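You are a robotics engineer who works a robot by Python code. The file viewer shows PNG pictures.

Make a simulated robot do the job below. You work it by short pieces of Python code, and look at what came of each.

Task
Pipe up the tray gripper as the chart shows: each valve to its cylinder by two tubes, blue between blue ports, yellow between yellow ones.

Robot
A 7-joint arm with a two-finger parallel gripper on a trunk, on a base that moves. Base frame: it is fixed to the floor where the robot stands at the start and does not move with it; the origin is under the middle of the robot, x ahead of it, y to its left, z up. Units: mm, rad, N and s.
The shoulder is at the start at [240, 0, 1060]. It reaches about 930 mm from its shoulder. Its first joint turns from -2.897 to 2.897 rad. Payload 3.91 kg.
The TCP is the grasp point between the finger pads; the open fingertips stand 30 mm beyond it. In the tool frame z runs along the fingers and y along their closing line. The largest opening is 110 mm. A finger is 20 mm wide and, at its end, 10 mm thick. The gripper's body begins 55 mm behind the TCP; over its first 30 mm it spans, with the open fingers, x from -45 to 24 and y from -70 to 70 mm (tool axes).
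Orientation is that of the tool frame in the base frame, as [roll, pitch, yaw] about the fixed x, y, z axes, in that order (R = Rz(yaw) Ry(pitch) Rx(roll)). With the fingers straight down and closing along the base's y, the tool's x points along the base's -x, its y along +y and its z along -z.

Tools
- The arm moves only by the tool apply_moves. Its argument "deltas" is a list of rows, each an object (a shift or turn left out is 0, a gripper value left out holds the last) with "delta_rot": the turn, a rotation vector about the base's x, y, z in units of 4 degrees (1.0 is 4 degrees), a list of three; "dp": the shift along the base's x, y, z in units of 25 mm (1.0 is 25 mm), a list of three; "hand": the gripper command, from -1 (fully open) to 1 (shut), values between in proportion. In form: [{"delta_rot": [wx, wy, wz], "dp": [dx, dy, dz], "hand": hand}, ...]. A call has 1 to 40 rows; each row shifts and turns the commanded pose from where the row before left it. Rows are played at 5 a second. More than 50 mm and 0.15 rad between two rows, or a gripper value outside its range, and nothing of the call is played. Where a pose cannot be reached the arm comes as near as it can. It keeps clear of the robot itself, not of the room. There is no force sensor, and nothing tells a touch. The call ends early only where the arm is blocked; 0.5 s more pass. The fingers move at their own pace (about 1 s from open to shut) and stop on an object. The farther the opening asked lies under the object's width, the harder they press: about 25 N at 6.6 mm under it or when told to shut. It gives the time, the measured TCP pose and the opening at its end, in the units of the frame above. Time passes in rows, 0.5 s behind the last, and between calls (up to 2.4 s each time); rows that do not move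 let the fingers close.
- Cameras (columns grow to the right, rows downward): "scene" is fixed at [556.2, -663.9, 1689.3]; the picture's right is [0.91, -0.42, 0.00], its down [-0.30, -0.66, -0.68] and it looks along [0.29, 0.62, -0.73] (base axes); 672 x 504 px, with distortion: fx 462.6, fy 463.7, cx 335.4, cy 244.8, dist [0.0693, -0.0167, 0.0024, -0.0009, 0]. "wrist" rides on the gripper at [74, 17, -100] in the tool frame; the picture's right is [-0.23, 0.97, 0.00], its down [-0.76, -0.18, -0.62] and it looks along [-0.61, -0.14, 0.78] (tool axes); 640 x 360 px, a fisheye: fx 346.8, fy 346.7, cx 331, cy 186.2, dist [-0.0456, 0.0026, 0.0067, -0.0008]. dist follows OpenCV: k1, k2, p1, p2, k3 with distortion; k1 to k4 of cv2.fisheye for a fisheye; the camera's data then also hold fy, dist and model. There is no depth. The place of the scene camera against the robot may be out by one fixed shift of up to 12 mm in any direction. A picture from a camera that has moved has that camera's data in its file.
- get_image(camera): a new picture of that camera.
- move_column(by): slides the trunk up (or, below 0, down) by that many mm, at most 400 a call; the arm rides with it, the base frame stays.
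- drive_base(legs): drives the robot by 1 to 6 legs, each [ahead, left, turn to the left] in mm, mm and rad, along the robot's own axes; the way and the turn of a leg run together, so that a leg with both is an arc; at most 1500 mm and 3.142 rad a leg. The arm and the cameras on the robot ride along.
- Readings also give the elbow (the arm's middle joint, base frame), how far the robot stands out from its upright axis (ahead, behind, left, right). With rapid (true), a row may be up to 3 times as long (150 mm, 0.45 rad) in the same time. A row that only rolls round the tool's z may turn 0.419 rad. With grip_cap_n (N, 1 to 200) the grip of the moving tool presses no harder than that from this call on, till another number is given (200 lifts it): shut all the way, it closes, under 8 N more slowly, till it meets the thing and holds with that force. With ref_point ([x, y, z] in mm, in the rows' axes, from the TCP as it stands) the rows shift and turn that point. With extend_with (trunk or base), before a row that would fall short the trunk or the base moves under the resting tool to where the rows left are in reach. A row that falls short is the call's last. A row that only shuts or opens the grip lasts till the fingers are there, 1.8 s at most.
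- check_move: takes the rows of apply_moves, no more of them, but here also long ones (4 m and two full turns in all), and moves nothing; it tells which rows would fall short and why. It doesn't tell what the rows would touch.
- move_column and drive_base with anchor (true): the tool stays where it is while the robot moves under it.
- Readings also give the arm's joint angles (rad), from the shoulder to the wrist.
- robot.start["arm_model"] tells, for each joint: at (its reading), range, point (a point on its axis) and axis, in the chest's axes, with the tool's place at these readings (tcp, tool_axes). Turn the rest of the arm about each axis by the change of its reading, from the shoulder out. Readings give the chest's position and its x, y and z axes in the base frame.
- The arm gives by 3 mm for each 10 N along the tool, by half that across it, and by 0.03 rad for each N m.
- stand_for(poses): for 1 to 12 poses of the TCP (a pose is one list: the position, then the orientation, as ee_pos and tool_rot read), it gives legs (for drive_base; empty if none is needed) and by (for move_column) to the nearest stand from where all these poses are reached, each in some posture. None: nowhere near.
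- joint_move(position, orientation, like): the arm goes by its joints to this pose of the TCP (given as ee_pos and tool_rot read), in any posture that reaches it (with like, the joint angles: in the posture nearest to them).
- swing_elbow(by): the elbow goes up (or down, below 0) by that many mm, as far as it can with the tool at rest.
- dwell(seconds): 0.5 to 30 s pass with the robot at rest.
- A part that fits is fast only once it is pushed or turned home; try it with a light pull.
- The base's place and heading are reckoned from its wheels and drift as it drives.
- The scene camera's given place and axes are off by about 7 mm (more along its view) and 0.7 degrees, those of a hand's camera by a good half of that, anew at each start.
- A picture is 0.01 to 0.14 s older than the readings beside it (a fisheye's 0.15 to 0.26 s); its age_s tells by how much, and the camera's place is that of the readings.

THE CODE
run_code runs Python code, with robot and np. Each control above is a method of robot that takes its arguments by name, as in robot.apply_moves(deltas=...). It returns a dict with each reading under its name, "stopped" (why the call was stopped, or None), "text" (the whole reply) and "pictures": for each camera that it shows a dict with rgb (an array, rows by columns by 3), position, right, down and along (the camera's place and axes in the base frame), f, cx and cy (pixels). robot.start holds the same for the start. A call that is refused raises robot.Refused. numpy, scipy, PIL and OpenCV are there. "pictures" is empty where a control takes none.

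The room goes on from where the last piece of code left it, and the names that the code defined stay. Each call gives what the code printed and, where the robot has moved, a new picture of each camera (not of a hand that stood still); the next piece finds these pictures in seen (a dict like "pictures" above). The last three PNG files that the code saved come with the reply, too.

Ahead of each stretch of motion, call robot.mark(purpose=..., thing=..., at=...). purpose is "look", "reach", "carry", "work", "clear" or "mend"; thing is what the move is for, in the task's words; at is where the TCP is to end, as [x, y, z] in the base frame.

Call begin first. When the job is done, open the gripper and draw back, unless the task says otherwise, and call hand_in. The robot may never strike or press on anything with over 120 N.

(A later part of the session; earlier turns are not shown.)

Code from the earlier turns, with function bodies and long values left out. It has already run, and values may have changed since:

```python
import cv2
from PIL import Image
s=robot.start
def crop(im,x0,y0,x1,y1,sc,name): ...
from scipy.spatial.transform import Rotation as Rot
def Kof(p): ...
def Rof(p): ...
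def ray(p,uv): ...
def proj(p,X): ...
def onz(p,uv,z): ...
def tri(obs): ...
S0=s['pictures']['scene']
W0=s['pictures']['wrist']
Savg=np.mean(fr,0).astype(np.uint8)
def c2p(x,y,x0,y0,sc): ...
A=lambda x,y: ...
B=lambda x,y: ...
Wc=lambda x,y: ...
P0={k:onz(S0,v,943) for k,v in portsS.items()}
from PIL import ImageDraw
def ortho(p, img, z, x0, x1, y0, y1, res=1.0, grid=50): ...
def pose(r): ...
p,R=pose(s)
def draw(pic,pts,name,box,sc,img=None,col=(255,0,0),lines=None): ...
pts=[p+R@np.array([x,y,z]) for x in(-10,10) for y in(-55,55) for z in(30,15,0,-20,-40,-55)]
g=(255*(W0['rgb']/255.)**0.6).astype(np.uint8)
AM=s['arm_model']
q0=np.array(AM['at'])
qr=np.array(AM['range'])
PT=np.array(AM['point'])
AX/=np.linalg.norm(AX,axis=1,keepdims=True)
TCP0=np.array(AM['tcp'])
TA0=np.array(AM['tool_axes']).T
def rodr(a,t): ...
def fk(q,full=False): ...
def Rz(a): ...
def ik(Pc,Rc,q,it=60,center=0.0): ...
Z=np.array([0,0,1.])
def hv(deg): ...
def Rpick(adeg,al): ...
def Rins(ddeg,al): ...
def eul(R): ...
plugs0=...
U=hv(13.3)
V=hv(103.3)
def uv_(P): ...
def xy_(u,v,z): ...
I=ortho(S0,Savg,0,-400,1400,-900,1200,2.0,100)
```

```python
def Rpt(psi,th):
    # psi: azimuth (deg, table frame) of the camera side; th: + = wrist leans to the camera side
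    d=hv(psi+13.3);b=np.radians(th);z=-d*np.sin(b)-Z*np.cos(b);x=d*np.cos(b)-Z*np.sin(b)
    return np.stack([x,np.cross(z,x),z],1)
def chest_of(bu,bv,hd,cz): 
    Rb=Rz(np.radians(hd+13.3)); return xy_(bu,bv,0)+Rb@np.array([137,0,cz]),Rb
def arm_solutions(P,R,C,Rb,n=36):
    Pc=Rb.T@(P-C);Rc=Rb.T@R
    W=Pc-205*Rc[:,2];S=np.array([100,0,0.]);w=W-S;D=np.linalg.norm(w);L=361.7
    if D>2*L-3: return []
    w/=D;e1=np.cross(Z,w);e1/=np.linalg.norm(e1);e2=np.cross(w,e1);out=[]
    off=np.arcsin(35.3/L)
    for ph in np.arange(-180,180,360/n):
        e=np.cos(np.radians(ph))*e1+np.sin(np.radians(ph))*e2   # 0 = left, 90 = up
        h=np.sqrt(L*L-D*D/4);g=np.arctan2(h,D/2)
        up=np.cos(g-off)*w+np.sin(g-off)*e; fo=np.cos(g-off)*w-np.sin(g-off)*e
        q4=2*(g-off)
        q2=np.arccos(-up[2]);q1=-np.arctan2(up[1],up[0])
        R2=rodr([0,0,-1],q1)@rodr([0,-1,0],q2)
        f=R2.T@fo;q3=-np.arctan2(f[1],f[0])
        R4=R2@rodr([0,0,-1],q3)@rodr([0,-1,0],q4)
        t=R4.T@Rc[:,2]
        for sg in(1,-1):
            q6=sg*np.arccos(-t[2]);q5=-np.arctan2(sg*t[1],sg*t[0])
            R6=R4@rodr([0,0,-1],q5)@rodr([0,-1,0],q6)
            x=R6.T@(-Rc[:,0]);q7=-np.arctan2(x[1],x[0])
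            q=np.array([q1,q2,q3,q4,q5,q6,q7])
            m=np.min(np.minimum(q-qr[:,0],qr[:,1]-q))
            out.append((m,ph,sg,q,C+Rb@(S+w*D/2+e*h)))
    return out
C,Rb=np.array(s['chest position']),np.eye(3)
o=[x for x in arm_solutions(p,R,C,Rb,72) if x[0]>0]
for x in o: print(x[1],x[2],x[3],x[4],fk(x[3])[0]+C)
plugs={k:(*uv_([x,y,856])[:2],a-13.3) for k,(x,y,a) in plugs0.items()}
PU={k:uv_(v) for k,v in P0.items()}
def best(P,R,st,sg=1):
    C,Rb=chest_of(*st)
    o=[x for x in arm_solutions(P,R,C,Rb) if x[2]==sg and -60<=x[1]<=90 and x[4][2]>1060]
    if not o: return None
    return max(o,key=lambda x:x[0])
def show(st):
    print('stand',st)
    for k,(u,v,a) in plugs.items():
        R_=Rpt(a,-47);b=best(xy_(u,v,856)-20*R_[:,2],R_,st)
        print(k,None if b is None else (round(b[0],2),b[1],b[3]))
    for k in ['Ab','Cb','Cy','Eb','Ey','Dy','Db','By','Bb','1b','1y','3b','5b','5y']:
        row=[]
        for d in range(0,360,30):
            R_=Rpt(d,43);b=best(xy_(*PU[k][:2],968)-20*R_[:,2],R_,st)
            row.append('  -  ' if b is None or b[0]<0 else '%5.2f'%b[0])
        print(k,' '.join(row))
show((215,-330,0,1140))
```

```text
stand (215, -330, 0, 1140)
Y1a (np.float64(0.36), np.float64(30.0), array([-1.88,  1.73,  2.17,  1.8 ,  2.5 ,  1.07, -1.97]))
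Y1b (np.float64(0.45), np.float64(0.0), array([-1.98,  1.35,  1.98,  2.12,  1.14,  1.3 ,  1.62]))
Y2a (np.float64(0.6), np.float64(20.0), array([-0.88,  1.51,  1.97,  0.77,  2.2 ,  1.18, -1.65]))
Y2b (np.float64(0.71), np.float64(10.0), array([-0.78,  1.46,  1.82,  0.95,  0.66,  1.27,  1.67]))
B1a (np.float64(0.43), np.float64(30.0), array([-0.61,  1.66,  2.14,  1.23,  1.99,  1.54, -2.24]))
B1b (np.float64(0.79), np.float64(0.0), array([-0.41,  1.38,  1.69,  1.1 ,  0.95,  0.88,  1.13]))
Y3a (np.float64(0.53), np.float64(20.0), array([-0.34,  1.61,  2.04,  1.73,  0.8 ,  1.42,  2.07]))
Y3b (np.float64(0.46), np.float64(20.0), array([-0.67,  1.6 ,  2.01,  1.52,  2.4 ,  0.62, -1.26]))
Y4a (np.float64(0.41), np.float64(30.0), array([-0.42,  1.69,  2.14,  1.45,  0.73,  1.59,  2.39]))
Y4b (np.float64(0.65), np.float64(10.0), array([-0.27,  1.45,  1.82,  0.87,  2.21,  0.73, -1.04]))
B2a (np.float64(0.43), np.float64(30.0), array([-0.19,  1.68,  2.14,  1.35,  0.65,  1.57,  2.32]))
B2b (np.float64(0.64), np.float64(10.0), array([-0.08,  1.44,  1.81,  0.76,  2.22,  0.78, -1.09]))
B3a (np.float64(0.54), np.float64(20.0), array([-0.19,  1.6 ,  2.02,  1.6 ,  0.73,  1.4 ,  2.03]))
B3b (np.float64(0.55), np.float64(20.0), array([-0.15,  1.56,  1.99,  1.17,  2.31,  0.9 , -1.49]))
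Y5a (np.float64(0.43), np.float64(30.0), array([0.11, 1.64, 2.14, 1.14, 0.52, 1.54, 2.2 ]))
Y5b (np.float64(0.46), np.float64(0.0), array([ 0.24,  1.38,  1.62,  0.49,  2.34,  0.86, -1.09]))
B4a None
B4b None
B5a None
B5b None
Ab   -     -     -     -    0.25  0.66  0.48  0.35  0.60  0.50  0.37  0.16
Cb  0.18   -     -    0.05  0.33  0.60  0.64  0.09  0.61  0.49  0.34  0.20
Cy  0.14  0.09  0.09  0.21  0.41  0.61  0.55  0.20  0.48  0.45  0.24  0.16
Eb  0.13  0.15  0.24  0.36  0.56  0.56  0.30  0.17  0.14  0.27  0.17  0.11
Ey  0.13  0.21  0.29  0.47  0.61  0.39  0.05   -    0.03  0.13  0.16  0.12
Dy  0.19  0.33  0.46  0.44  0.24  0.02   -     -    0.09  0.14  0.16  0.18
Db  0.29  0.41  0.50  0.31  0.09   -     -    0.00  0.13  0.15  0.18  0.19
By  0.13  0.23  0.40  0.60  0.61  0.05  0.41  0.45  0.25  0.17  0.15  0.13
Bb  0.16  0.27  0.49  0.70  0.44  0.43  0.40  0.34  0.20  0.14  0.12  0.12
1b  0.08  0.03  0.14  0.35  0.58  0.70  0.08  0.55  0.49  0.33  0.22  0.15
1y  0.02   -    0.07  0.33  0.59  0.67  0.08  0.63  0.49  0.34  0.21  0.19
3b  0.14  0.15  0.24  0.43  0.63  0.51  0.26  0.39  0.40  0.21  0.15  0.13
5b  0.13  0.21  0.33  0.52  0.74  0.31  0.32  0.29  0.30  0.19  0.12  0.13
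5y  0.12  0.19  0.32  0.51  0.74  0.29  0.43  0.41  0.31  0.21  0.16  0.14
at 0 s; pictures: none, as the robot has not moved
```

```python
def arm_solutions(P,R,C,Rb,n=36,phs=None):
    Pc=Rb.T@(P-C);Rc=Rb.T@R
    W=Pc-205*Rc[:,2];S=np.array([100,0,0.]);w=W-S;D=np.linalg.norm(w);L=361.7
    if D>2*L-3: return []
    w/=D;e1=np.cross(Z,w);e1/=np.linalg.norm(e1);e2=np.cross(w,e1);out=[]
    off=np.arcsin(35.3/L)
    for ph in (np.arange(-180,180,360/n) if phs is None else phs):
        e=np.cos(np.radians(ph))*e1+np.sin(np.radians(ph))*e2   # 0 = left, 90 = up
        h=np.sqrt(L*L-D*D/4);g=np.arctan2(h,D/2)+off
        up=np.cos(g)*w+np.sin(g)*e; fo=np.cos(g)*w-np.sin(g)*e
        q4=2*g
        q2=np.arccos(-up[2]);q1=-np.arctan2(up[1],up[0])
        R2=rodr([0,0,-1],q1)@rodr([0,-1,0],q2)
        f=R2.T@fo;q3=-np.arctan2(f[1],f[0])
        R4=R2@rodr([0,0,-1],q3)@rodr([0,-1,0],q4)
        t=R4.T@Rc[:,2]
        for sg in(1,-1):
            q6=sg*np.arccos(-t[2]);q5=-np.arctan2(sg*t[1],sg*t[0])
            R6=R4@rodr([0,0,-1],q5)@rodr([0,-1,0],q6)
            x=R6.T@(-Rc[:,0]);q7=-np.arctan2(x[1],x[0])
            q=np.array([q1,q2,q3,q4,q5,q6,q7])
            m=np.min(np.minimum(q-qr[:,0],qr[:,1]-q))
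            out.append((float(m),float(ph),sg,q,C+Rb@(S+w*D/2+e*h)))
    return out
p,R=pose(s)
for x in arm_solutions(p,R,np.array(s['chest position']),np.eye(3),72):
    if x[0]>0 and x[2]==1: print(x[1],x[2],x[3],x[4],fk(x[3])[0]+s['chest position'])
show((200,-300,0,1140))
```

```text
-180.0 1 [ 1.83  2.01 -0.92  1.83 -0.92  2.01 -2.85] [ 183.96 -313.35 1232.5 ] [ 496.35 -249.7  1198.53]
5.0 1 [-0.33  2.06  0.96  1.83  0.89  1.95  1.35] [ 539.5    74.06 1249.11] [ 496.3  -249.81 1198.61]
10.0 1 [-0.38  2.12  0.99  1.83  0.85  1.9   1.4 ] [ 526.16   82.88 1265.6 ] [ 496.3  -249.81 1198.61]
170.0 1 [ 1.92  2.12 -0.99  1.83 -0.85  1.9  -2.95] [ 164.17 -288.47 1265.6 ] [ 496.35 -249.7  1198.53]
175.0 1 [ 1.88  2.06 -0.96  1.83 -0.89  1.95 -2.9 ] [ 173.33 -301.58 1249.11] [ 496.35 -249.7  1198.53]
stand (200, -300, 0, 1140)
Y1a (0.32, 30.0, array([-2.  ,  1.85,  2.14,  2.25,  2.55,  1.3 , -2.16]))
Y1b (0.03, 0.0, array([-2.06,  1.43,  2.03,  2.54,  1.23,  1.12,  1.33]))
Y2a (0.58, 20.0, array([-1.01,  1.59,  1.97,  1.17,  2.24,  1.34, -1.85]))
Y2b (0.76, 0.0, array([-0.92,  1.4 ,  1.7 ,  1.31,  0.88,  1.17,  1.42]))
B1a (0.37, 30.0, array([-0.69,  1.75,  2.11,  1.57,  1.95,  1.63, -2.43]))
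B1b (0.76, 0.0, array([-0.51,  1.4 ,  1.71,  1.4 ,  1.09,  0.78,  0.9 ]))
Y3a (0.54, 10.0, array([-0.48,  1.55,  1.92,  2.03,  0.91,  1.41,  1.83]))
Y3b (0.34, 20.0, array([-0.76,  1.67,  2.  ,  1.85,  2.52,  0.79, -1.47]))
Y4a (0.46, 20.0, array([-0.56,  1.66,  1.99,  1.76,  0.82,  1.55,  2.15]))
Y4b (0.58, 20.0, array([-0.33,  1.58,  1.97,  1.15,  2.24,  0.78, -1.31]))
B2a (0.49, 20.0, array([-0.33,  1.65,  1.99,  1.64,  0.76,  1.52,  2.11]))
B2b (0.6, 20.0, array([-0.13,  1.56,  1.97,  1.  ,  2.21,  0.82, -1.32]))
B3a (0.62, 10.0, array([-0.34,  1.55,  1.9 ,  1.89,  0.86,  1.38,  1.8 ]))
B3b (0.49, 20.0, array([-0.24,  1.62,  1.98,  1.44,  2.37,  1.03, -1.62]))
Y5a (0.53, 20.0, array([-0.02,  1.62,  1.98,  1.4 ,  0.65,  1.48,  2.02]))
Y5b (0.58, 10.0, array([ 0.21,  1.45,  1.79,  0.61,  2.24,  0.89, -1.2 ]))
B4a None
B4b None
B5a None
B5b None
Ab   -     -     -     -    0.47  0.71  0.22  0.60  0.55  0.36  0.28  0.17
Cb  0.16  0.15  0.15  0.24  0.47  0.63  0.46  0.33  0.22  0.30  0.22  0.17
Cy  0.11  0.15  0.18  0.34  0.52  0.53  0.29  0.11  0.03  0.13  0.14  0.15
Eb  0.17  0.18  0.32  0.45  0.37  0.14   -     -     -     -    0.12  0.14
Ey  0.15  0.29  0.40  0.34  0.16   -     -     -     -     -    0.11  0.13
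Dy  0.29  0.31  0.20  0.03   -     -     -     -     -     -    0.12  0.21
Db  0.35  0.28  0.13   -     -     -     -     -     -    0.11  0.15  0.28
By  0.18  0.30  0.47  0.65  0.37  0.15  0.05  0.14  0.16  0.16  0.11  0.16
Bb  0.20  0.37  0.58  0.58  0.13  0.11  0.07  0.21  0.15  0.13  0.13  0.16
1b  0.12  0.15  0.27  0.47  0.66  0.45  0.25  0.13  0.19  0.22  0.18  0.12
1y  0.14  0.13  0.25  0.45  0.67  0.46  0.34  0.23  0.31  0.23  0.18  0.16
3b  0.14  0.21  0.36  0.54  0.54  0.28  0.06   -    0.10  0.14  0.14  0.10
5b  0.17  0.26  0.45  0.60  0.35   -     -     -    0.09  0.14  0.13  0.11
5y  0.16  0.26  0.42  0.60  0.46  0.01  0.04  0.05  0.22  0.16  0.11  0.13
at 0 s; pictures: none, as the robot has not moved
```

```python
def show(st,keys=None):
    print('stand',st)
    print(' '.join('%s:%s'%(k,'-' if b is None or b[0]<0 else '%.2f'%b[0]) for k,(u,v,a) in plugs.items() for R_ in [Rpt(a,-47)] for b in [best(xy_(u,v,856)-20*R_[:,2],R_,st)]))
    print('  ',' '.join('%5d'%d for d in range(0,360,30)))
    for k in keys or ['Ay','Cy','Eb','Ey','Dy','Db','By','Bb','1b','3b','5b','5y']:
        row=[]
        for d in range(0,360,30):
            R_=Rpt(d,43);b=best(xy_(*PU[k][:2],968)-20*R_[:,2],R_,st)
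            row.append('  -  ' if b is None or b[0]<0 else '%5.2f'%b[0])
        print(k,' '.join(row))
show((110,-420,0,1140));show((130,-500,0,1140));show((60,-350,0,1140));show((80,-50,0,1140))
```

```text
stand (110, -420, 0, 1140)
Y1a:0.42 Y1b:0.46 Y2a:- Y2b:- B1a:0.49 B1b:0.77 Y3a:0.44 Y3b:0.65 Y4a:0.30 Y4b:0.39 B2a:0.33 B2b:- B3a:0.47 B3b:0.58 Y5a:0.39 Y5b:- B4a:- B4b:- B5a:- B5b:-
       0    30    60    90   120   150   180   210   240   270   300   330
Ay   -     -     -     -     -    0.67  0.36  0.48  0.58  0.49  0.38   -  
Cy  0.11   -     -     -    0.42  0.68  0.42  0.42  0.51  0.44  0.25  0.20
Eb  0.14  0.13  0.21  0.38  0.60  0.61  0.02  0.17  0.16  0.29  0.17  0.11
Ey  0.12  0.15  0.25  0.47  0.63  0.39  0.14   -    0.03  0.21  0.16  0.11
Dy  0.19  0.28  0.44  0.49  0.26  0.02   -     -     -    0.12  0.14  0.15
Db  0.19  0.32  0.47  0.34  0.11   -     -     -     -    0.12  0.15  0.17
By   -    0.05  0.32  0.58  0.67  0.03  0.40  0.41  0.31  0.22  0.18  0.09
Bb  0.02  0.17  0.41  0.60  0.53  0.20  0.34  0.40  0.29  0.20  0.15  0.08
1b   -     -     -    0.09  0.53  0.69  0.08  0.61  0.53  0.34  0.26  0.17
3b  0.00   -    0.08  0.38  0.61  0.50  0.26  0.43  0.45  0.29  0.19  0.18
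5b  0.08  0.10  0.26  0.49  0.73  0.31  0.36  0.29  0.34  0.19  0.14  0.13
5y   -     -    0.18  0.48  0.73  0.32  0.47  0.42  0.37  0.21  0.17  0.14
stand (130, -500, 0, 1140)
Y1a:0.47 Y1b:0.61 Y2a:- Y2b:- B1a:0.58 B1b:0.77 Y3a:0.38 Y3b:0.76 Y4a:0.31 Y4b:0.64 B2a:0.32 B2b:0.69 B3a:0.43 B3b:0.55 Y5a:0.43 Y5b:0.64 B4a:- B4b:- B5a:- B5b:-
       0    30    60    90   120   150   180   210   240   270   300   330
Ay   -     -     -     -     -     -    0.55  0.21  0.60  0.54   -     -  
Cy   -     -     -     -     -    0.60  0.60  0.08  0.60  0.49  0.37  0.27
Eb  0.13  0.08  0.10  0.26  0.49  0.73  0.31  0.36  0.30  0.33  0.19  0.13
Ey  0.15  0.13  0.20  0.38  0.60  0.61  0.14  0.15  0.12  0.27  0.16  0.12
Dy  0.15  0.21  0.33  0.50  0.43  0.18   -     -     -    0.10  0.14  0.13
Db  0.18  0.28  0.43  0.46  0.24   -     -     -     -    0.08  0.14  0.16
By   -     -    0.22  0.50  0.73  0.31  0.45  0.41  0.35  0.21  0.17  0.13
Bb  0.04  0.12  0.34  0.58  0.67  0.04  0.35  0.35  0.31  0.21  0.17  0.13
1b   -     -     -     -    0.38  0.70  0.30  0.53  0.56  0.42  0.31  0.16
3b   -     -     -    0.21  0.55  0.68  0.06  0.55  0.53  0.33  0.26  0.19
5b  0.06   -    0.16  0.41  0.62  0.49  0.27  0.36  0.43  0.28  0.19  0.14
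5y   -     -     -    0.37  0.62  0.48  0.29  0.48  0.46  0.29  0.19  0.17
stand (60, -350, 0, 1140)
Y1a:0.44 Y1b:0.44 Y2a:- Y2b:- B1a:0.49 B1b:- Y3a:0.40 Y3b:0.66 Y4a:0.29 Y4b:- B2a:0.28 B2b:- B3a:0.43 B3b:0.68 Y5a:0.25 Y5b:- B4a:- B4b:- B5a:- B5b:-
       0    30    60    90   120   150   180   210   240   270   300   330
Ay   -     -     -     -     -    0.75  0.18  0.60  0.56  0.42   -     -  
Cy  0.10   -     -    0.24  0.50  0.73  0.18  0.46  0.44  0.31  0.22  0.20
Eb  0.13  0.16  0.28  0.47  0.65  0.46  0.24  0.11  0.16  0.22  0.18  0.11
Ey  0.14  0.20  0.36  0.52  0.56  0.29  0.07   -    0.09  0.14  0.15  0.09
Dy  0.22  0.33  0.46  0.49  0.24  0.00   -     -    0.09  0.14  0.13  0.14
Db  0.21  0.35  0.57  0.38  0.13   -     -     -    0.12  0.15  0.13  0.17
By   -     -    0.33  0.60  0.60  0.08  0.51  0.46  0.34  0.22  0.19   -  
Bb   -     -    0.40  0.66  0.47  0.35  0.50  0.46  0.27  0.19  0.14   -  
1b   -     -     -    0.28  0.60  0.55  0.19  0.60  0.46  0.33  0.22  0.12
3b   -     -    0.13  0.44  0.72  0.33  0.45  0.46  0.40  0.23  0.19  0.12
5b  0.01  0.07  0.30  0.54  0.72  0.17  0.39  0.38  0.31  0.21  0.18  0.12
5y   -     -    0.19  0.51  0.72  0.19  0.52  0.52  0.32  0.24  0.18  0.03
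stand (80, -50, 0, 1140)
Y1a:0.16 Y1b:0.20 Y2a:0.48 Y2b:- B1a:0.30 B1b:- Y3a:0.40 Y3b:0.60 Y4a:0.12 Y4b:- B2a:- B2b:- B3a:- B3b:- Y5a:- Y5b:- B4a:0.04 B4b:- B5a:0.12 B5b:-
       0    30    60    90   120   150   180   210   240   270   300   330
Ay   -     -    0.27  0.56  0.68  0.05  0.49  0.51  0.33  0.25  0.17  0.01
Cy  0.19  0.26  0.44  0.55  0.31   -     -     -    0.01  0.13  0.14  0.13
Eb  0.24  0.39  0.54  0.31  0.07   -     -     -    0.11  0.14  0.14  0.19
Ey  0.31  0.46  0.50  0.26  0.01   -     -    0.02  0.13  0.14  0.14  0.21
Dy  0.36  0.56  0.54  0.24  0.07  0.00  0.12  0.14  0.14  0.10  0.14  0.21
Db  0.38  0.60  0.62  0.08  0.17  0.15  0.29  0.17  0.11  0.14  0.12  0.21
By   -    0.17  0.58  0.62   -    0.61  0.50  0.35  0.24  0.16   -     -  
Bb   -     -    0.60  0.58  0.14  0.60  0.47  0.35  0.28   -     -     -  
1b  0.14  0.24  0.46  0.67  0.46  0.33  0.23  0.30  0.22  0.17  0.16  0.15
3b  0.17  0.31  0.51  0.74  0.24  0.29  0.24  0.29  0.18  0.13  0.12  0.12
5b  0.17  0.34  0.60  0.63  0.01  0.31  0.31  0.30  0.20  0.16  0.15  0.07
5y   -    0.29  0.54  0.72  0.12  0.45  0.45  0.32  0.23  0.19  0.08   -
at 0 s; pictures: none, as the robot has not moved
```

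```python
def onplane(p,uv,n,c):
    d=ray(p,uv);t=(c-n@p['position'])/(n@d);return p['position']+t*d
Cc=lambda x,y:c2p(x,y,290,30,5)
br=uv_(onz(S0,Cc(474,922),850));bl=uv_(onz(S0,Cc(27,553),850));print(br,bl)
print(uv_(onplane(S0,Cc(755,378),V,br[1])),uv_(onplane(S0,Cc(213,62),V,bl[1])))
# table corners
for px in [(632,300),(378,504),(163,215)]: print(uv_(onz(S0,px,848)))
# sign
for px in [(672,128),(672,85),(380,10)]: print('sign',uv_(onplane(S0,px,U,1300)))
def ortho2(p,img,z,u0,u1,v0,v1,res=1.0,grid=50):
    us=np.arange(u1,u0,-res);vs=np.arange(v1,v0,-res)
    Uu,Vv=np.meshgrid(us,vs,indexing='ij')
    Pw=Uu.ravel()[:,None]*U+Vv.ravel()[:,None]*V+z*Z
    uv=proj(p,Pw).reshape(*Uu.shape,2).astype(np.float32)
    bad=(((Pw-p['position'])@p['along'])<0).reshape(Uu.shape); uv[bad]=-10
    o=cv2.remap(img,uv[...,0],uv[...,1],cv2.INTER_CUBIC)
    I=Image.fromarray(o);d=ImageDraw.Draw(I)
    for x in np.arange(np.ceil(u0/grid)*grid,u1,grid):
        r=(u1-x)/res; d.text((2,r-5),str(int(x)),fill=(255,0,0))
        for y in np.arange(np.ceil(v0/grid)*grid,v1,grid):
            c=(v1-y)/res; d.ellipse([c-1,r-1,c+1,r+1],fill=(255,0,0))
    for y in np.arange(np.ceil(v0/grid)*grid,v1,grid):
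        c=(v1-y)/res; d.text((c-10,2),str(int(y)),fill=(255,0,0))
    return I
ortho2(S0,Savg,943,580,1000,-480,260,0.6).save('a.png')
ortho2(S0,Savg,855,540,1340,-720,480,0.9).save('b.png')
for k,v in PU.items(): print(k,v)
```

```text
[1045.33 -144.06  850.  ] [1051.29  281.49  850.  ]
[1195.5  -144.06 1113.02] [1201.26  281.49 1114.21]
[1287.73 -681.94  848.  ]
[ 577.53 -643.95  848.  ]
[584.18 213.12 848.  ]
sign [1300.   -567.72 1219.8 ]
sign [1300.   -532.66 1285.54]
sign [1300.    197.67 1200.62]
Ab [880.5  141.87 943.  ]
Ay [880.92  70.46 943.  ]
Cb [668.45 140.89 943.  ]
Cy [668.88  69.03 943.  ]
Eb [667.39 -74.84 943.  ]
Ey [ 667.82 -148.3   943.  ]
Dy [ 667.15 -291.04  943.  ]
Db [ 666.4  -363.17  943.  ]
By [ 879.56 -290.62  943.  ]
Bb [ 879.06 -363.06  943.  ]
1b [815.41 -26.43 943.  ]
1y [857.69 -26.29 943.  ]
2b [815.69 -68.78 943.  ]
2y [858.19 -67.85 943.  ]
3b [ 814.99 -110.89  943.  ]
3y [ 857.58 -110.34  943.  ]
4b [ 814.74 -152.67  943.  ]
4y [ 857.86 -152.88  943.  ]
5b [ 814.9  -195.02  943.  ]
5y [ 857.58 -195.32  943.  ]
at 0 s; pictures: a.png, b.png
```

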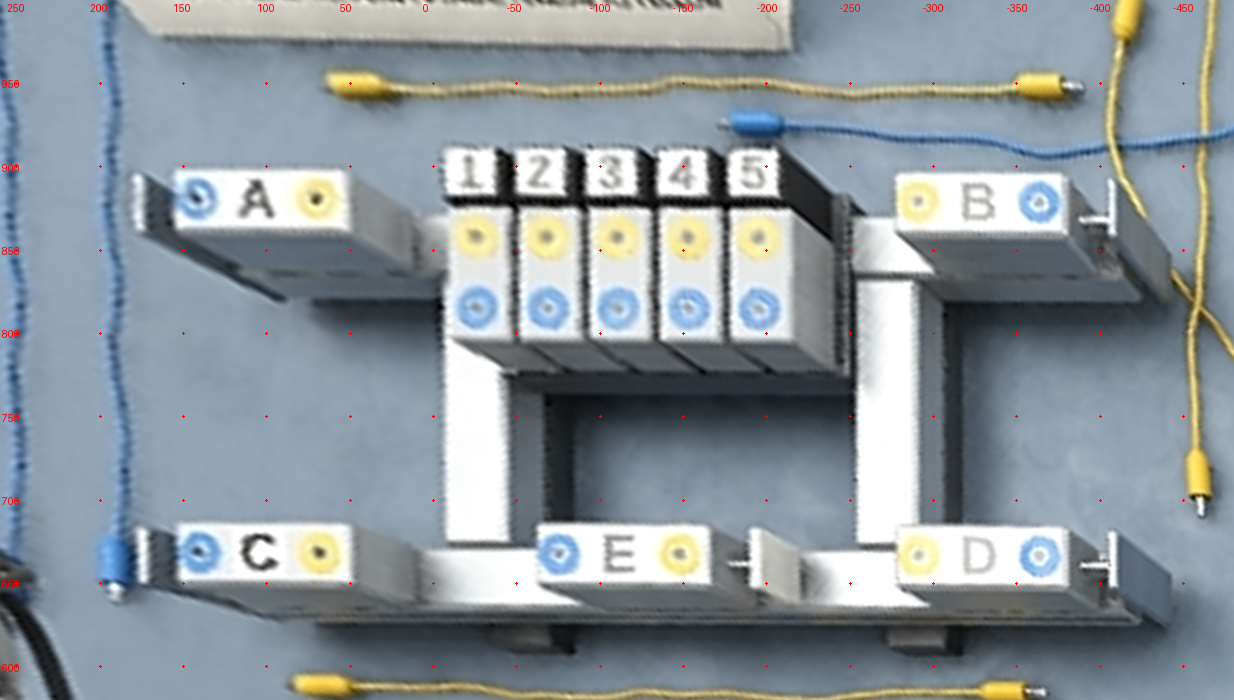

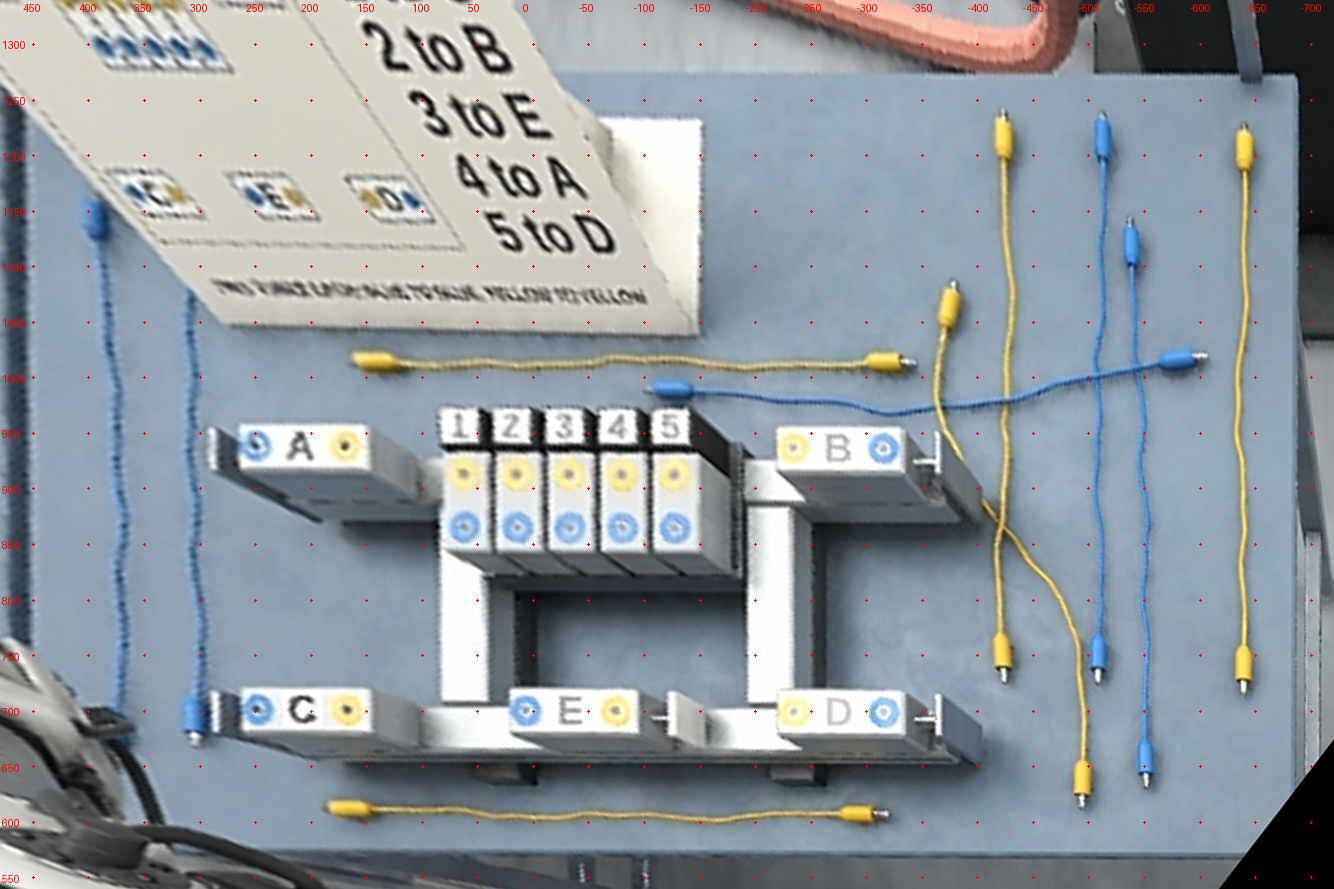

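```python
from scipy.interpolate import PchipInterpolator
ZT=848.;ZP=943.;ZG=22.
V0=-111.
LAY={'Ab':(880,V0+252),'Ay':(880,V0+180),'By':(880,V0-180),'Bb':(880,V0-252),'Cb':(668,V0+252),'Cy':(668,V0+180),'Dy':(668,V0-180),'Db':(668,V0-252),'Eb':(668,V0+36),'Ey':(668,V0-36)}
for i in range(5):
    LAY['%db'%(i+1)]=(815.5,V0+84-42*i);LAY['%dy'%(i+1)]=(857.5,V0+84-42*i)
boxes={'table':(575,1290,-690,1800,700,ZT),'valves':(795,878,-215,-7,ZT,ZP),'sol':(878,914,-215,-7,ZT,ZP+6),
'A':(860,900,50,180,ZT,ZP+3),'B':(860,900,-410,-275,ZT,ZP+3),'C':(648,688,50,180,ZT,ZP+3),'D':(648,688,-410,-275,ZT,ZP+3),'E':(648,688,-197,-60,ZT,ZP+3),
'bf':(650,686,-400,180,ZT,903),'bb':(862,898,-400,180,ZT,903),'c1':(668,880,-5,35,ZT,903),'c2':(668,880,-258,-218,ZT,903),
'f1':(630,700,-5,35,ZT,870),'f2':(630,700,-258,-218,ZT,870),'sign':(1265,1320,-700,500,1180,1330),'spost':(1255,1300,-670,-630,ZT,1330)}
done_plugs=[]
def boxpts(x0,x1,y0,y1,z0,z1,st=8):
    g=[np.linspace(a,b,max(2,int(np.ceil(abs(b-a)/st))+1)) for a,b in((x0,x1),(y0,y1),(z0,z1))]
    P=np.stack(np.meshgrid(*g,indexing='ij'),-1)
    m=np.ones(P.shape[:3],bool);m[1:-1,1:-1,1:-1]=False
    return P[m]
CAMT=np.array([74,17,-100.]);RCT=R.T@Rof(W0)
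def cyl(r,z0,z1): return np.array([[r*np.cos(a),r*np.sin(a),z] for a in np.linspace(0,2*np.pi,28) for z in np.linspace(z0,z1,5)])
BODY={'body':boxpts(-25,25,-72,72,-128,-55),'conn':boxpts(-45,-25,-40,40,-115,-55),'flange':cyl(47,-170,-125),
 'cam':np.r_[boxpts(-20,20,-20,20,-35,2)@RCT.T+CAMT,boxpts(45,90,5,30,-165,-125)],
 'wrist':np.array([[68*np.cos(a)*np.cos(b),68*np.sin(a)*np.cos(b),-205+68*np.sin(b)] for a in np.linspace(0,6.28,20) for b in np.linspace(-1.5,1.5,11)])}
def fingers(gap):
    o=[]
    for sg in(1,-1):
        o+=[boxpts(-10,10,sg*gap/2,sg*(gap/2+10),5,30,5),boxpts(-10,10,sg*gap/2,sg*(gap/2+18),-45,5,6),boxpts(-15,15,sg*gap/2,sg*(gap/2+22),-55,-42)]
    return np.concatenate(o)
UVM=np.stack([U,V,Z])
def dist_env(Pw,skip=()):
    Q=Pw@UVM.T;out={}
    for n,b in boxes.items():
        if n in skip: continue
        lo=np.array(b[0::2]);hi=np.array(b[1::2]);d=np.maximum(lo-Q,Q-hi)
        out[n]=np.min(np.linalg.norm(np.maximum(d,0),axis=1)+np.minimum(d.max(1),0))
    a=(Q[:,0]-1045)*.5+(Q[:,2]-ZT)*.866;nn=-(Q[:,0]-1045)*.866+(Q[:,2]-ZT)*.5
    d=np.c_[np.maximum(-a,a-308),np.maximum(-148-Q[:,1],Q[:,1]-285),np.maximum(nn,-nn-60)]
    out['chart']=np.min(np.linalg.norm(np.maximum(d,0),axis=1)+np.minimum(d.max(1),0))
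    for k in done_plugs:
        if k in skip: continue
        d=np.c_[np.hypot(Q[:,0]-LAY[k][0],Q[:,1]-LAY[k][1])-8,Q[:,2]-(ZP+42)]
        out['p'+k]=np.min(np.linalg.norm(np.maximum(d,0),axis=1)+np.minimum(d.max(1),0))
    return out
def clearance(P,R,gap=30,skip=()):
    res={}
    for n,pt in list(BODY.items())+[('fing',fingers(gap))]:
        d=dist_env(pt@R.T+P,skip);k=min(d,key=d.get);res[n]=(round(float(d[k]),1),k)
    return res
def gap2h(g): return float(np.clip(1-2*g/110,-1,1))
def build(keys,vmax=36,wmax=0.115,ease=True):
    # keys: rows [u,v,z,psi,theta,gap] of the grip point (tool z=ZG)
    K=np.array(keys,float)
    seg=np.maximum(np.linalg.norm(np.diff(K[:,:3],axis=0),axis=1)/vmax,np.radians(np.hypot(np.diff(K[:,3]),np.diff(K[:,4])))/wmax)+0.3
    t=np.r_[0,np.cumsum(seg)];f=PchipInterpolator(t,K)
    tt=np.linspace(0,t[-1],400);D=f(tt)
    Rs=[Rpt(d[3],d[4]) for d in D];Ps=np.array([xy_(*d[:3])-ZG*r[:,2] for d,r in zip(D,Rs)])
    c=np.maximum(np.linalg.norm(np.diff(Ps,axis=0),axis=1)/vmax,np.radians(np.hypot(np.diff(D[:,3]),np.diff(D[:,4])))/wmax)+1e-6
    S=np.r_[0,np.cumsum(c)];n=int(np.ceil(S[-1]+(1.6 if ease else 0)));n=max(n,1)
    w=np.ones(n)
    if ease and n>=4: w[0]=.45;w[1]=.8;w[-1]=.35;w[-2]=.75
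    ss=np.cumsum(w)/w.sum()*S[-1];D=f(np.interp(ss,S,tt))
    return [(xy_(*d[:3])-ZG*Rpt(d[3],d[4])[:,2],Rpt(d[3],d[4]),d[5],d) for d in D]
def key_of(P,R,gap,near=None):
    X=uv_(P+ZG*R[:,2]);y=R[:,1];psi=np.degrees(np.arctan2(y[1],y[0]))+90-13.3
    d=hv(psi+13.3);th=np.degrees(np.arctan2(-R[:,2]@d,-R[2,2]))
    if near is not None: psi+=360*np.round((near-psi)/360)
    return [*map(float,X),float(psi),float(th),gap]
print(key_of(p,R,110,180),np.round(Rpt(166.7,0),2),np.round(R,2))
def simulate(path,q,C,Rb,verbose=True):
    qs=[];worst=(9,0,0);err=0
    for i,(P,R_,g,d) in enumerate(path):
        q,e=ik(Rb.T@(P-C),Rb.T@R_,q,it=14,center=0.03);qs.append(q);err=max(err,e)
        m=np.minimum(q-qr[:,0],qr[:,1]-q)
        if m.min()<worst[0]: worst=(round(float(m.min()),2),int(m.argmin())+1,i)
    if verbose: print('sim err %.1f worst margin'%err,worst,'q',qs[-1],'elbow',uv_(C+Rb@fk(qs[-1],True)[2][3]))
    return qs,err,worst
def show(st,keys,pk):
    print('stand',st)
    print(' '.join('%s:%s'%(k,'-' if b is None or b[0]<0 else '%.2f'%b[0]) for k,(u,v,a) in pk.items() for R_ in [Rpt(a,-47)] for b in [best(xy_(u,v,856)-20*R_[:,2],R_,st)]))
    print('  ',' '.join('%5d'%d for d in range(0,360,30)))
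    for k in keys:
        row=[]
        for d in range(0,360,30):
            R_=Rpt(d,43);b=best(xy_(*PU[k][:2],968)-20*R_[:,2],R_,st)
            row.append('  -  ' if b is None or b[0]<0 else '%5.2f'%b[0])
        print(k,' '.join(row))
pk={'Y2b':(1014,-317,270),'Y2a':(1015,143,65),'Y1a':(612,169,55),'Y1b':(609,-293,305)}
for st in [(140,-60,-13.3,1150),(140,-160,-13.3,1150),(180,-100,-13.3,1150)]: show(st,['4y','Ay','1y','Cy'],pk)
```

```text
[425.53029056607795, -357.239663619298, 1176.600027901994, 166.73395654940842, -2.2356119086436875e-17, 110] [[-1.  0.  0.]
 [ 0.  1. -0.]
 [ 0.  0. -1.]] [[-1. -0. -0.]
 [-0.  1.  0.]
 [-0.  0. -1.]]
stand (140, -60, -13.3, 1150)
Y2b:0.78 Y2a:0.56 Y1a:- Y1b:-
       0    30    60    90   120   150   180   210   240   270   300   330
4y  0.19  0.32  0.50  0.75  0.31  0.26  0.20  0.31  0.18  0.15  0.15  0.17
Ay  0.02  0.05  0.30  0.51  0.74  0.19  0.41  0.38  0.32  0.22  0.18  0.15
1y  0.15  0.24  0.40  0.62  0.60  0.12  0.22  0.25  0.29  0.21  0.15  0.14
Cy  0.19  0.22  0.35  0.55  0.36  0.11   -     -     -    0.08  0.15  0.16
stand (140, -160, -13.3, 1150)
Y2b:0.78 Y2a:0.56 Y1a:0.05 Y1b:-
       0    30    60    90   120   150   180   210   240   270   300   330
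4y  0.17  0.25  0.42  0.63  0.51  0.26  0.21  0.25  0.26  0.20  0.16  0.15
Ay   -     -     -    0.40  0.66  0.48  0.34  0.51  0.47  0.28  0.21  0.15
1y  0.08  0.13  0.31  0.51  0.75  0.19  0.35  0.31  0.31  0.21  0.16  0.16
Cy  0.12  0.16  0.26  0.46  0.59  0.39  0.12   -     -    0.16  0.16  0.13
stand (180, -100, -13.3, 1150)
Y2b:0.78 Y2a:0.53 Y1a:- Y1b:-
       0    30    60    90   120   150   180   210   240   270   300   330
4y  0.20  0.31  0.49  0.66  0.34  0.16  0.07  0.16  0.17  0.17  0.13  0.17
Ay  0.09  0.11  0.28  0.51  0.75  0.33  0.36  0.30  0.35  0.20  0.15  0.15
1y  0.15  0.22  0.39  0.62  0.58  0.00  0.15  0.14  0.30  0.18  0.12  0.15
Cy  0.19  0.21  0.34  0.47  0.40  0.16   -     -     -     -    0.14  0.16
at 0 s; pictures: none, as the robot has not moved
```

```python
LOG=[]
def note_(r):
    global last
    last=r; print('t',r['time_s'],'stopped',r['stopped'],'gap',r['finger_gap'],'q',r['joint angles'],'elbow',uv_(r['elbow']),'chest z',r['chest position'][2]); return r
robot.mark(purpose='reach',thing='yellow tube for valve 4 to cylinder A',at=[float(x) for x in xy_(1014,-301,871)])
r=robot.move_column(by=85);note_(r)
r=robot.drive_base(legs=[[190,-158,0]]);note_(r);print(r['text'])
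```

```text
t 1.6 stopped None gap 110.0 q [-0.298, 2.014, 0.927, 1.831, 0.916, 1.997, 1.312] elbow [ 549.93  -61.36 1319.9 ] chest z 1146.0
t 3.9 stopped None gap 110.0 q [-0.298, 2.014, 0.927, 1.829, 0.916, 1.998, 1.314] elbow [ 699.72 -262.31 1318.1 ] chest z 1146.4
time_s: 3.9
ee_pos: [687.5, -406.7, 1284.1]
tool_rot: [-3.141, 0.001, 3.136]
finger_gap: 110.0
joint angles: [-0.298, 2.014, 0.927, 1.829, 0.916, 1.998, 1.314]
elbow: [741.3, -94.3, 1318.1]
trunk travel left (down, up): [-661.0, 21.0]
robot x, y, heading: [195.0, -156.2, -0.008]
stands out: [622.0, 340.0, 340.0, 340.0]
chest position: [332.6, -155.1, 1146.4]
chest axes: [[1.0, -0.0046, 0.0003], [0.0046, 1.0, -0.0002], [-0.0003, 0.0002, 1.0]]
at 4 s; pictures: scene, wrist
```

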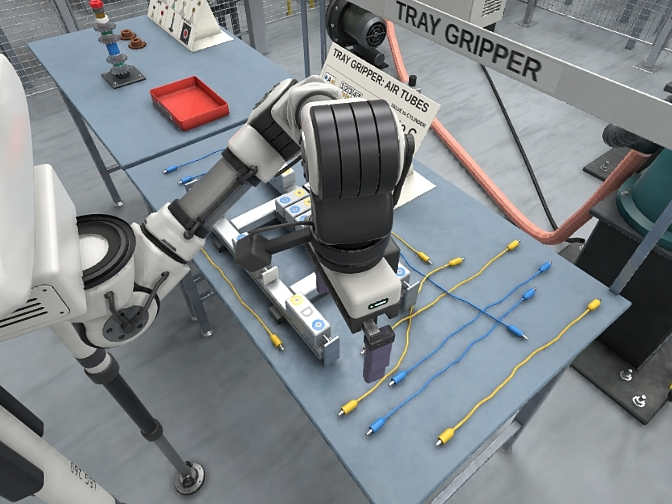

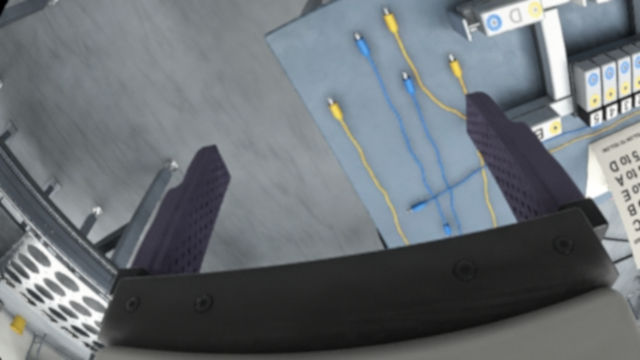

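```python
VIEWS=[]
def keep(tag,n=3):
    rs=[robot.get_image(camera='wrist') for i in range(n)]
    pic=dict(rs[-1]['pictures']['wrist']);pic['rgb']=np.mean([r['pictures']['wrist']['rgb'].astype(float) for r in rs],0).round().astype(np.uint8)
    rr=rs[-1] if 'ee_pos' in rs[-1] else last
    pic['tag']=tag;pic['P'],pic['R']=pose(rr);pic['gap']=rr['finger_gap'];pic['stand']=STAND;VIEWS.append(pic);return pic
STAND=1
W1=keep('drive1');print(W1['P'],W1['R'].T@(W1['position']-W1['P']),W1['R'].T@Rof(W1))
CMD=list(pose(last));KEY=key_of(*CMD,110,180)
def rows_of(path,start=None):
    P,R_=start or CMD;rows=[]
    for Pn,Rn,g,d in path:
        rows.append({'dp':[float(x) for x in (Pn-P)/25],'delta_rot':[float(x) for x in np.degrees(Rot.from_matrix(Rn@R_.T).as_rotvec())/4],'hand':gap2h(g)});P,R_=Pn,Rn
    return rows
def chest_now(): return np.array(last['chest position']),np.array(last['chest axes']).T
def plan(keys,skip=(),check=True,**kw):
    path=build([KEY]+list(keys),**kw);worst={}
    for i,(P,R_,g,d) in enumerate(path):
        for n,(c,k) in clearance(P,R_,max(g,16),skip).items():
            if n not in worst or c<worst[n][0]: worst[n]=(c,k,i)
    print(len(path),'rows; clearance',worst)
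    simulate(path,np.array(last['joint angles']),*chest_now())
    if check and len(path)<=40: print('check:',robot.check_move(deltas=rows_of(path))['text'])
    return path
def run(path,**kw):
    global CMD,KEY
    for i in range(0,len(path),40):
        pt=path[i:i+40];r=robot.apply_moves(deltas=rows_of(pt),**kw);note_(r)
        P,R_=pose(r);CMD=[pt[-1][0],pt[-1][1]];KEY=[float(x) for x in pt[-1][3]]
        e=P-CMD[0];print('err uvz',uv_(e),'rot',np.degrees(Rot.from_matrix(R_@CMD[1].T).as_rotvec()))
        if r['stopped'] or np.linalg.norm(e)>8: print('!!',r['text']);break
    return r
print(KEY)
path=plan([[850,-370,1080,235,-12,70],[1014,-300,930,270,-47,40]])
```

```text
[ 687.5 -406.7 1284.1] [  72.99   16.23 -101.08] [[-0.23 -0.76 -0.61]
 [ 0.97 -0.18 -0.14]
 [ 0.   -0.62  0.78]]
[575.5175578165406, -553.9688943271207, 1262.100014863618, 166.37953059647845, 0.05729579963753442, 110]
21 rows; clearance {'body': (33.9, 'sol', 20), 'conn': (55.0, 'sol', 18), 'flange': (79.4, 'chart', 20), 'cam': (131.5, 'sol', 20), 'wrist': (77.3, 'chart', 20), 'fing': (37.0, 'B', 16)}
sim err 0.0 worst margin (0.03, 6, 0) q [-0.99  1.34  1.39  1.15  1.08  1.35  1.27] elbow [ 666.14  -35.99 1070.83]
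check: every row is in reach
at 4 s; pictures: scene, wrist
```

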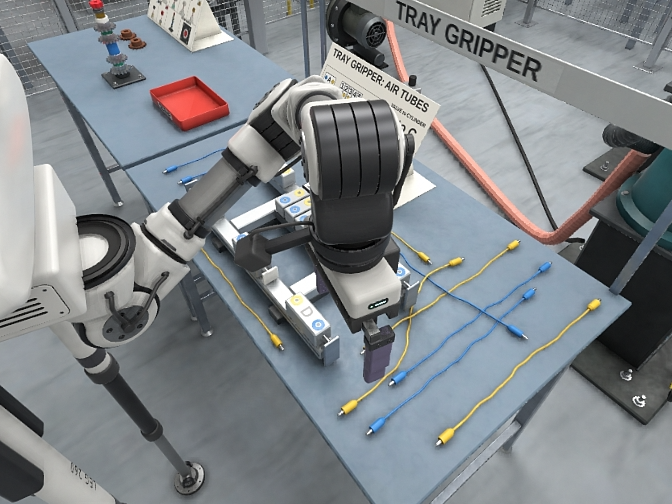

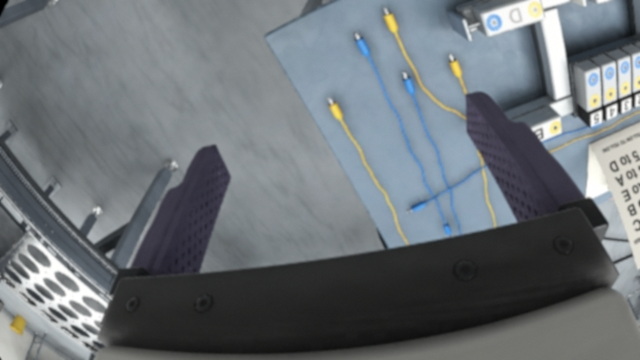

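```python
def fake(P,R_):
    d=dict(W0);d['position']=P+R_@CAMT;M=R_@RCT;d['right'],d['down'],d['along']=M.T;return d
for i in range(8,20,2):
    f=fake(*path[i][:2]);print(i,path[i][3],[ (k,proj(f,xy_(*LAY[k],ZP)).round().tolist()) for k in ['1y','5b','By','Bb']])
path=plan([[850,-340,1060,235,-8,70]])
r=run(path);W2=keep('way1')
```

```text
8 [ 775.11 -412.24 1136.21  217.38   -6.58   81.91] [('1y', [551.0, 243.0]), ('5b', [492.0, 178.0]), ('By', [397.0, 190.0]), ('Bb', [338.0, 166.0])]
10 [ 824.26 -383.56 1099.94  229.07   -9.99   74.19] [('1y', [538.0, 277.0]), ('5b', [492.0, 188.0]), ('By', [383.0, 182.0]), ('Bb', [321.0, 139.0])]
12 [ 873.37 -358.33 1061.21  240.29  -14.41   66.09] [('1y', [534.0, 314.0]), ('5b', [511.0, 200.0]), ('By', [392.0, 167.0]), ('Bb', [330.0, 99.0])]
14 [ 918.65 -336.77 1022.46  250.3   -21.91   58.2 ] [('1y', [544.0, 364.0]), ('5b', [550.0, 221.0]), ('By', [429.0, 154.0]), ('Bb', [373.0, 58.0])]
16 [ 958.42 -319.61  985.76  258.79  -31.13   50.88] [('1y', [565.0, 421.0]), ('5b', [605.0, 246.0]), ('By', [491.0, 141.0]), ('Bb', [441.0, 22.0])]
18 [ 994.8  -306.06  949.88  266.23  -41.22   43.85] [('1y', [600.0, 485.0]), ('5b', [672.0, 268.0]), ('By', [571.0, 125.0]), ('Bb', [520.0, -4.0])]
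13 rows; clearance {'body': (186.8, 'B', 12), 'conn': (184.0, 'B', 12), 'flange': (253.1, 'B', 12), 'cam': (240.1, 'B', 12), 'wrist': (271.0, 'B', 12), 'fing': (104.7, 'B', 12)}
sim err 0.0 worst margin (0.03, 6, 0) q [-1.02  1.77  1.37  1.79  1.21  1.66  1.13] elbow [ 658.03  -26.22 1223.29]
check: every row is in reach
t 7.3 stopped None gap 74.2 q [-1.007, 1.723, 1.339, 1.778, 1.239, 1.707, 1.117] elbow [ 661.88  -28.12 1210.4 ] chest z 1147.2
err uvz [ 2.07 -1.01 -0.79] rot [-0.04  0.42 -0.08]
at 7 s; pictures: scene, wrist
```

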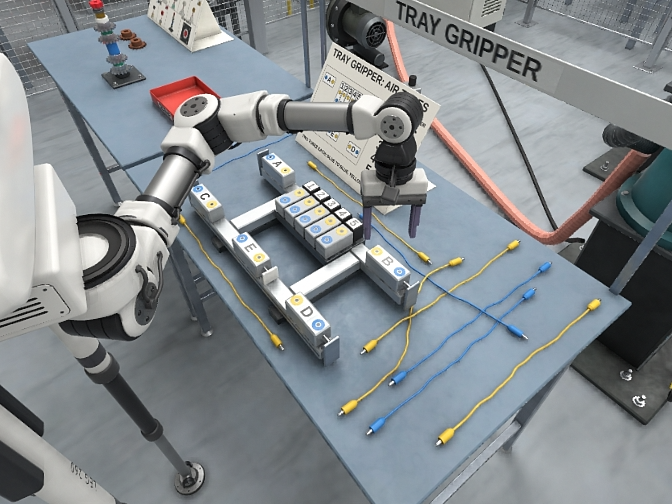

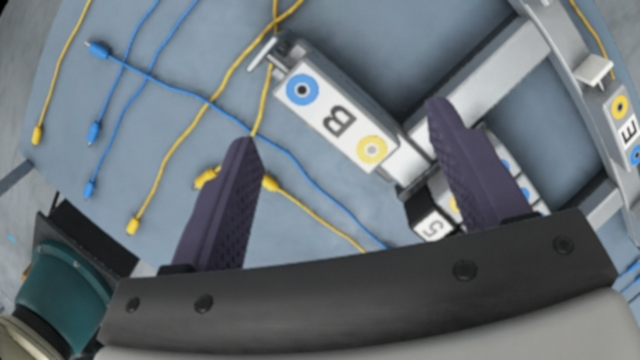

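```python
print(W2['P'],W2['gap'],W2['R'].T@(W2['position']-W2['P']),W2['R'].T@Rof(W2))
print(robot.get_image(camera='wrist')['text'])
gam=lambda im,g=0.65:(255*(im/255.)**g).astype(np.uint8)
draw(W2,[xy_(*v,ZP) for v in LAY.values()],'a.png',(170,30,520,230),4,img=gam(W2['rgb']))
draw(W1,[xy_(*v,ZP) for v in LAY.values()],'b.png',(300,0,640,230),4,img=gam(W1['rgb']))
crop(gam(W1['rgb']),160,120,260,220,8,'c.png')
```

```text
[ 908.8 -133.  1081. ] 74.2 [  74.2    17.69 -100.54] [[-0.23 -0.76 -0.61]
 [ 0.97 -0.18 -0.14]
 [ 0.   -0.62  0.78]]
taken
at 7 s; pictures: a.png, b.png, c.png
```

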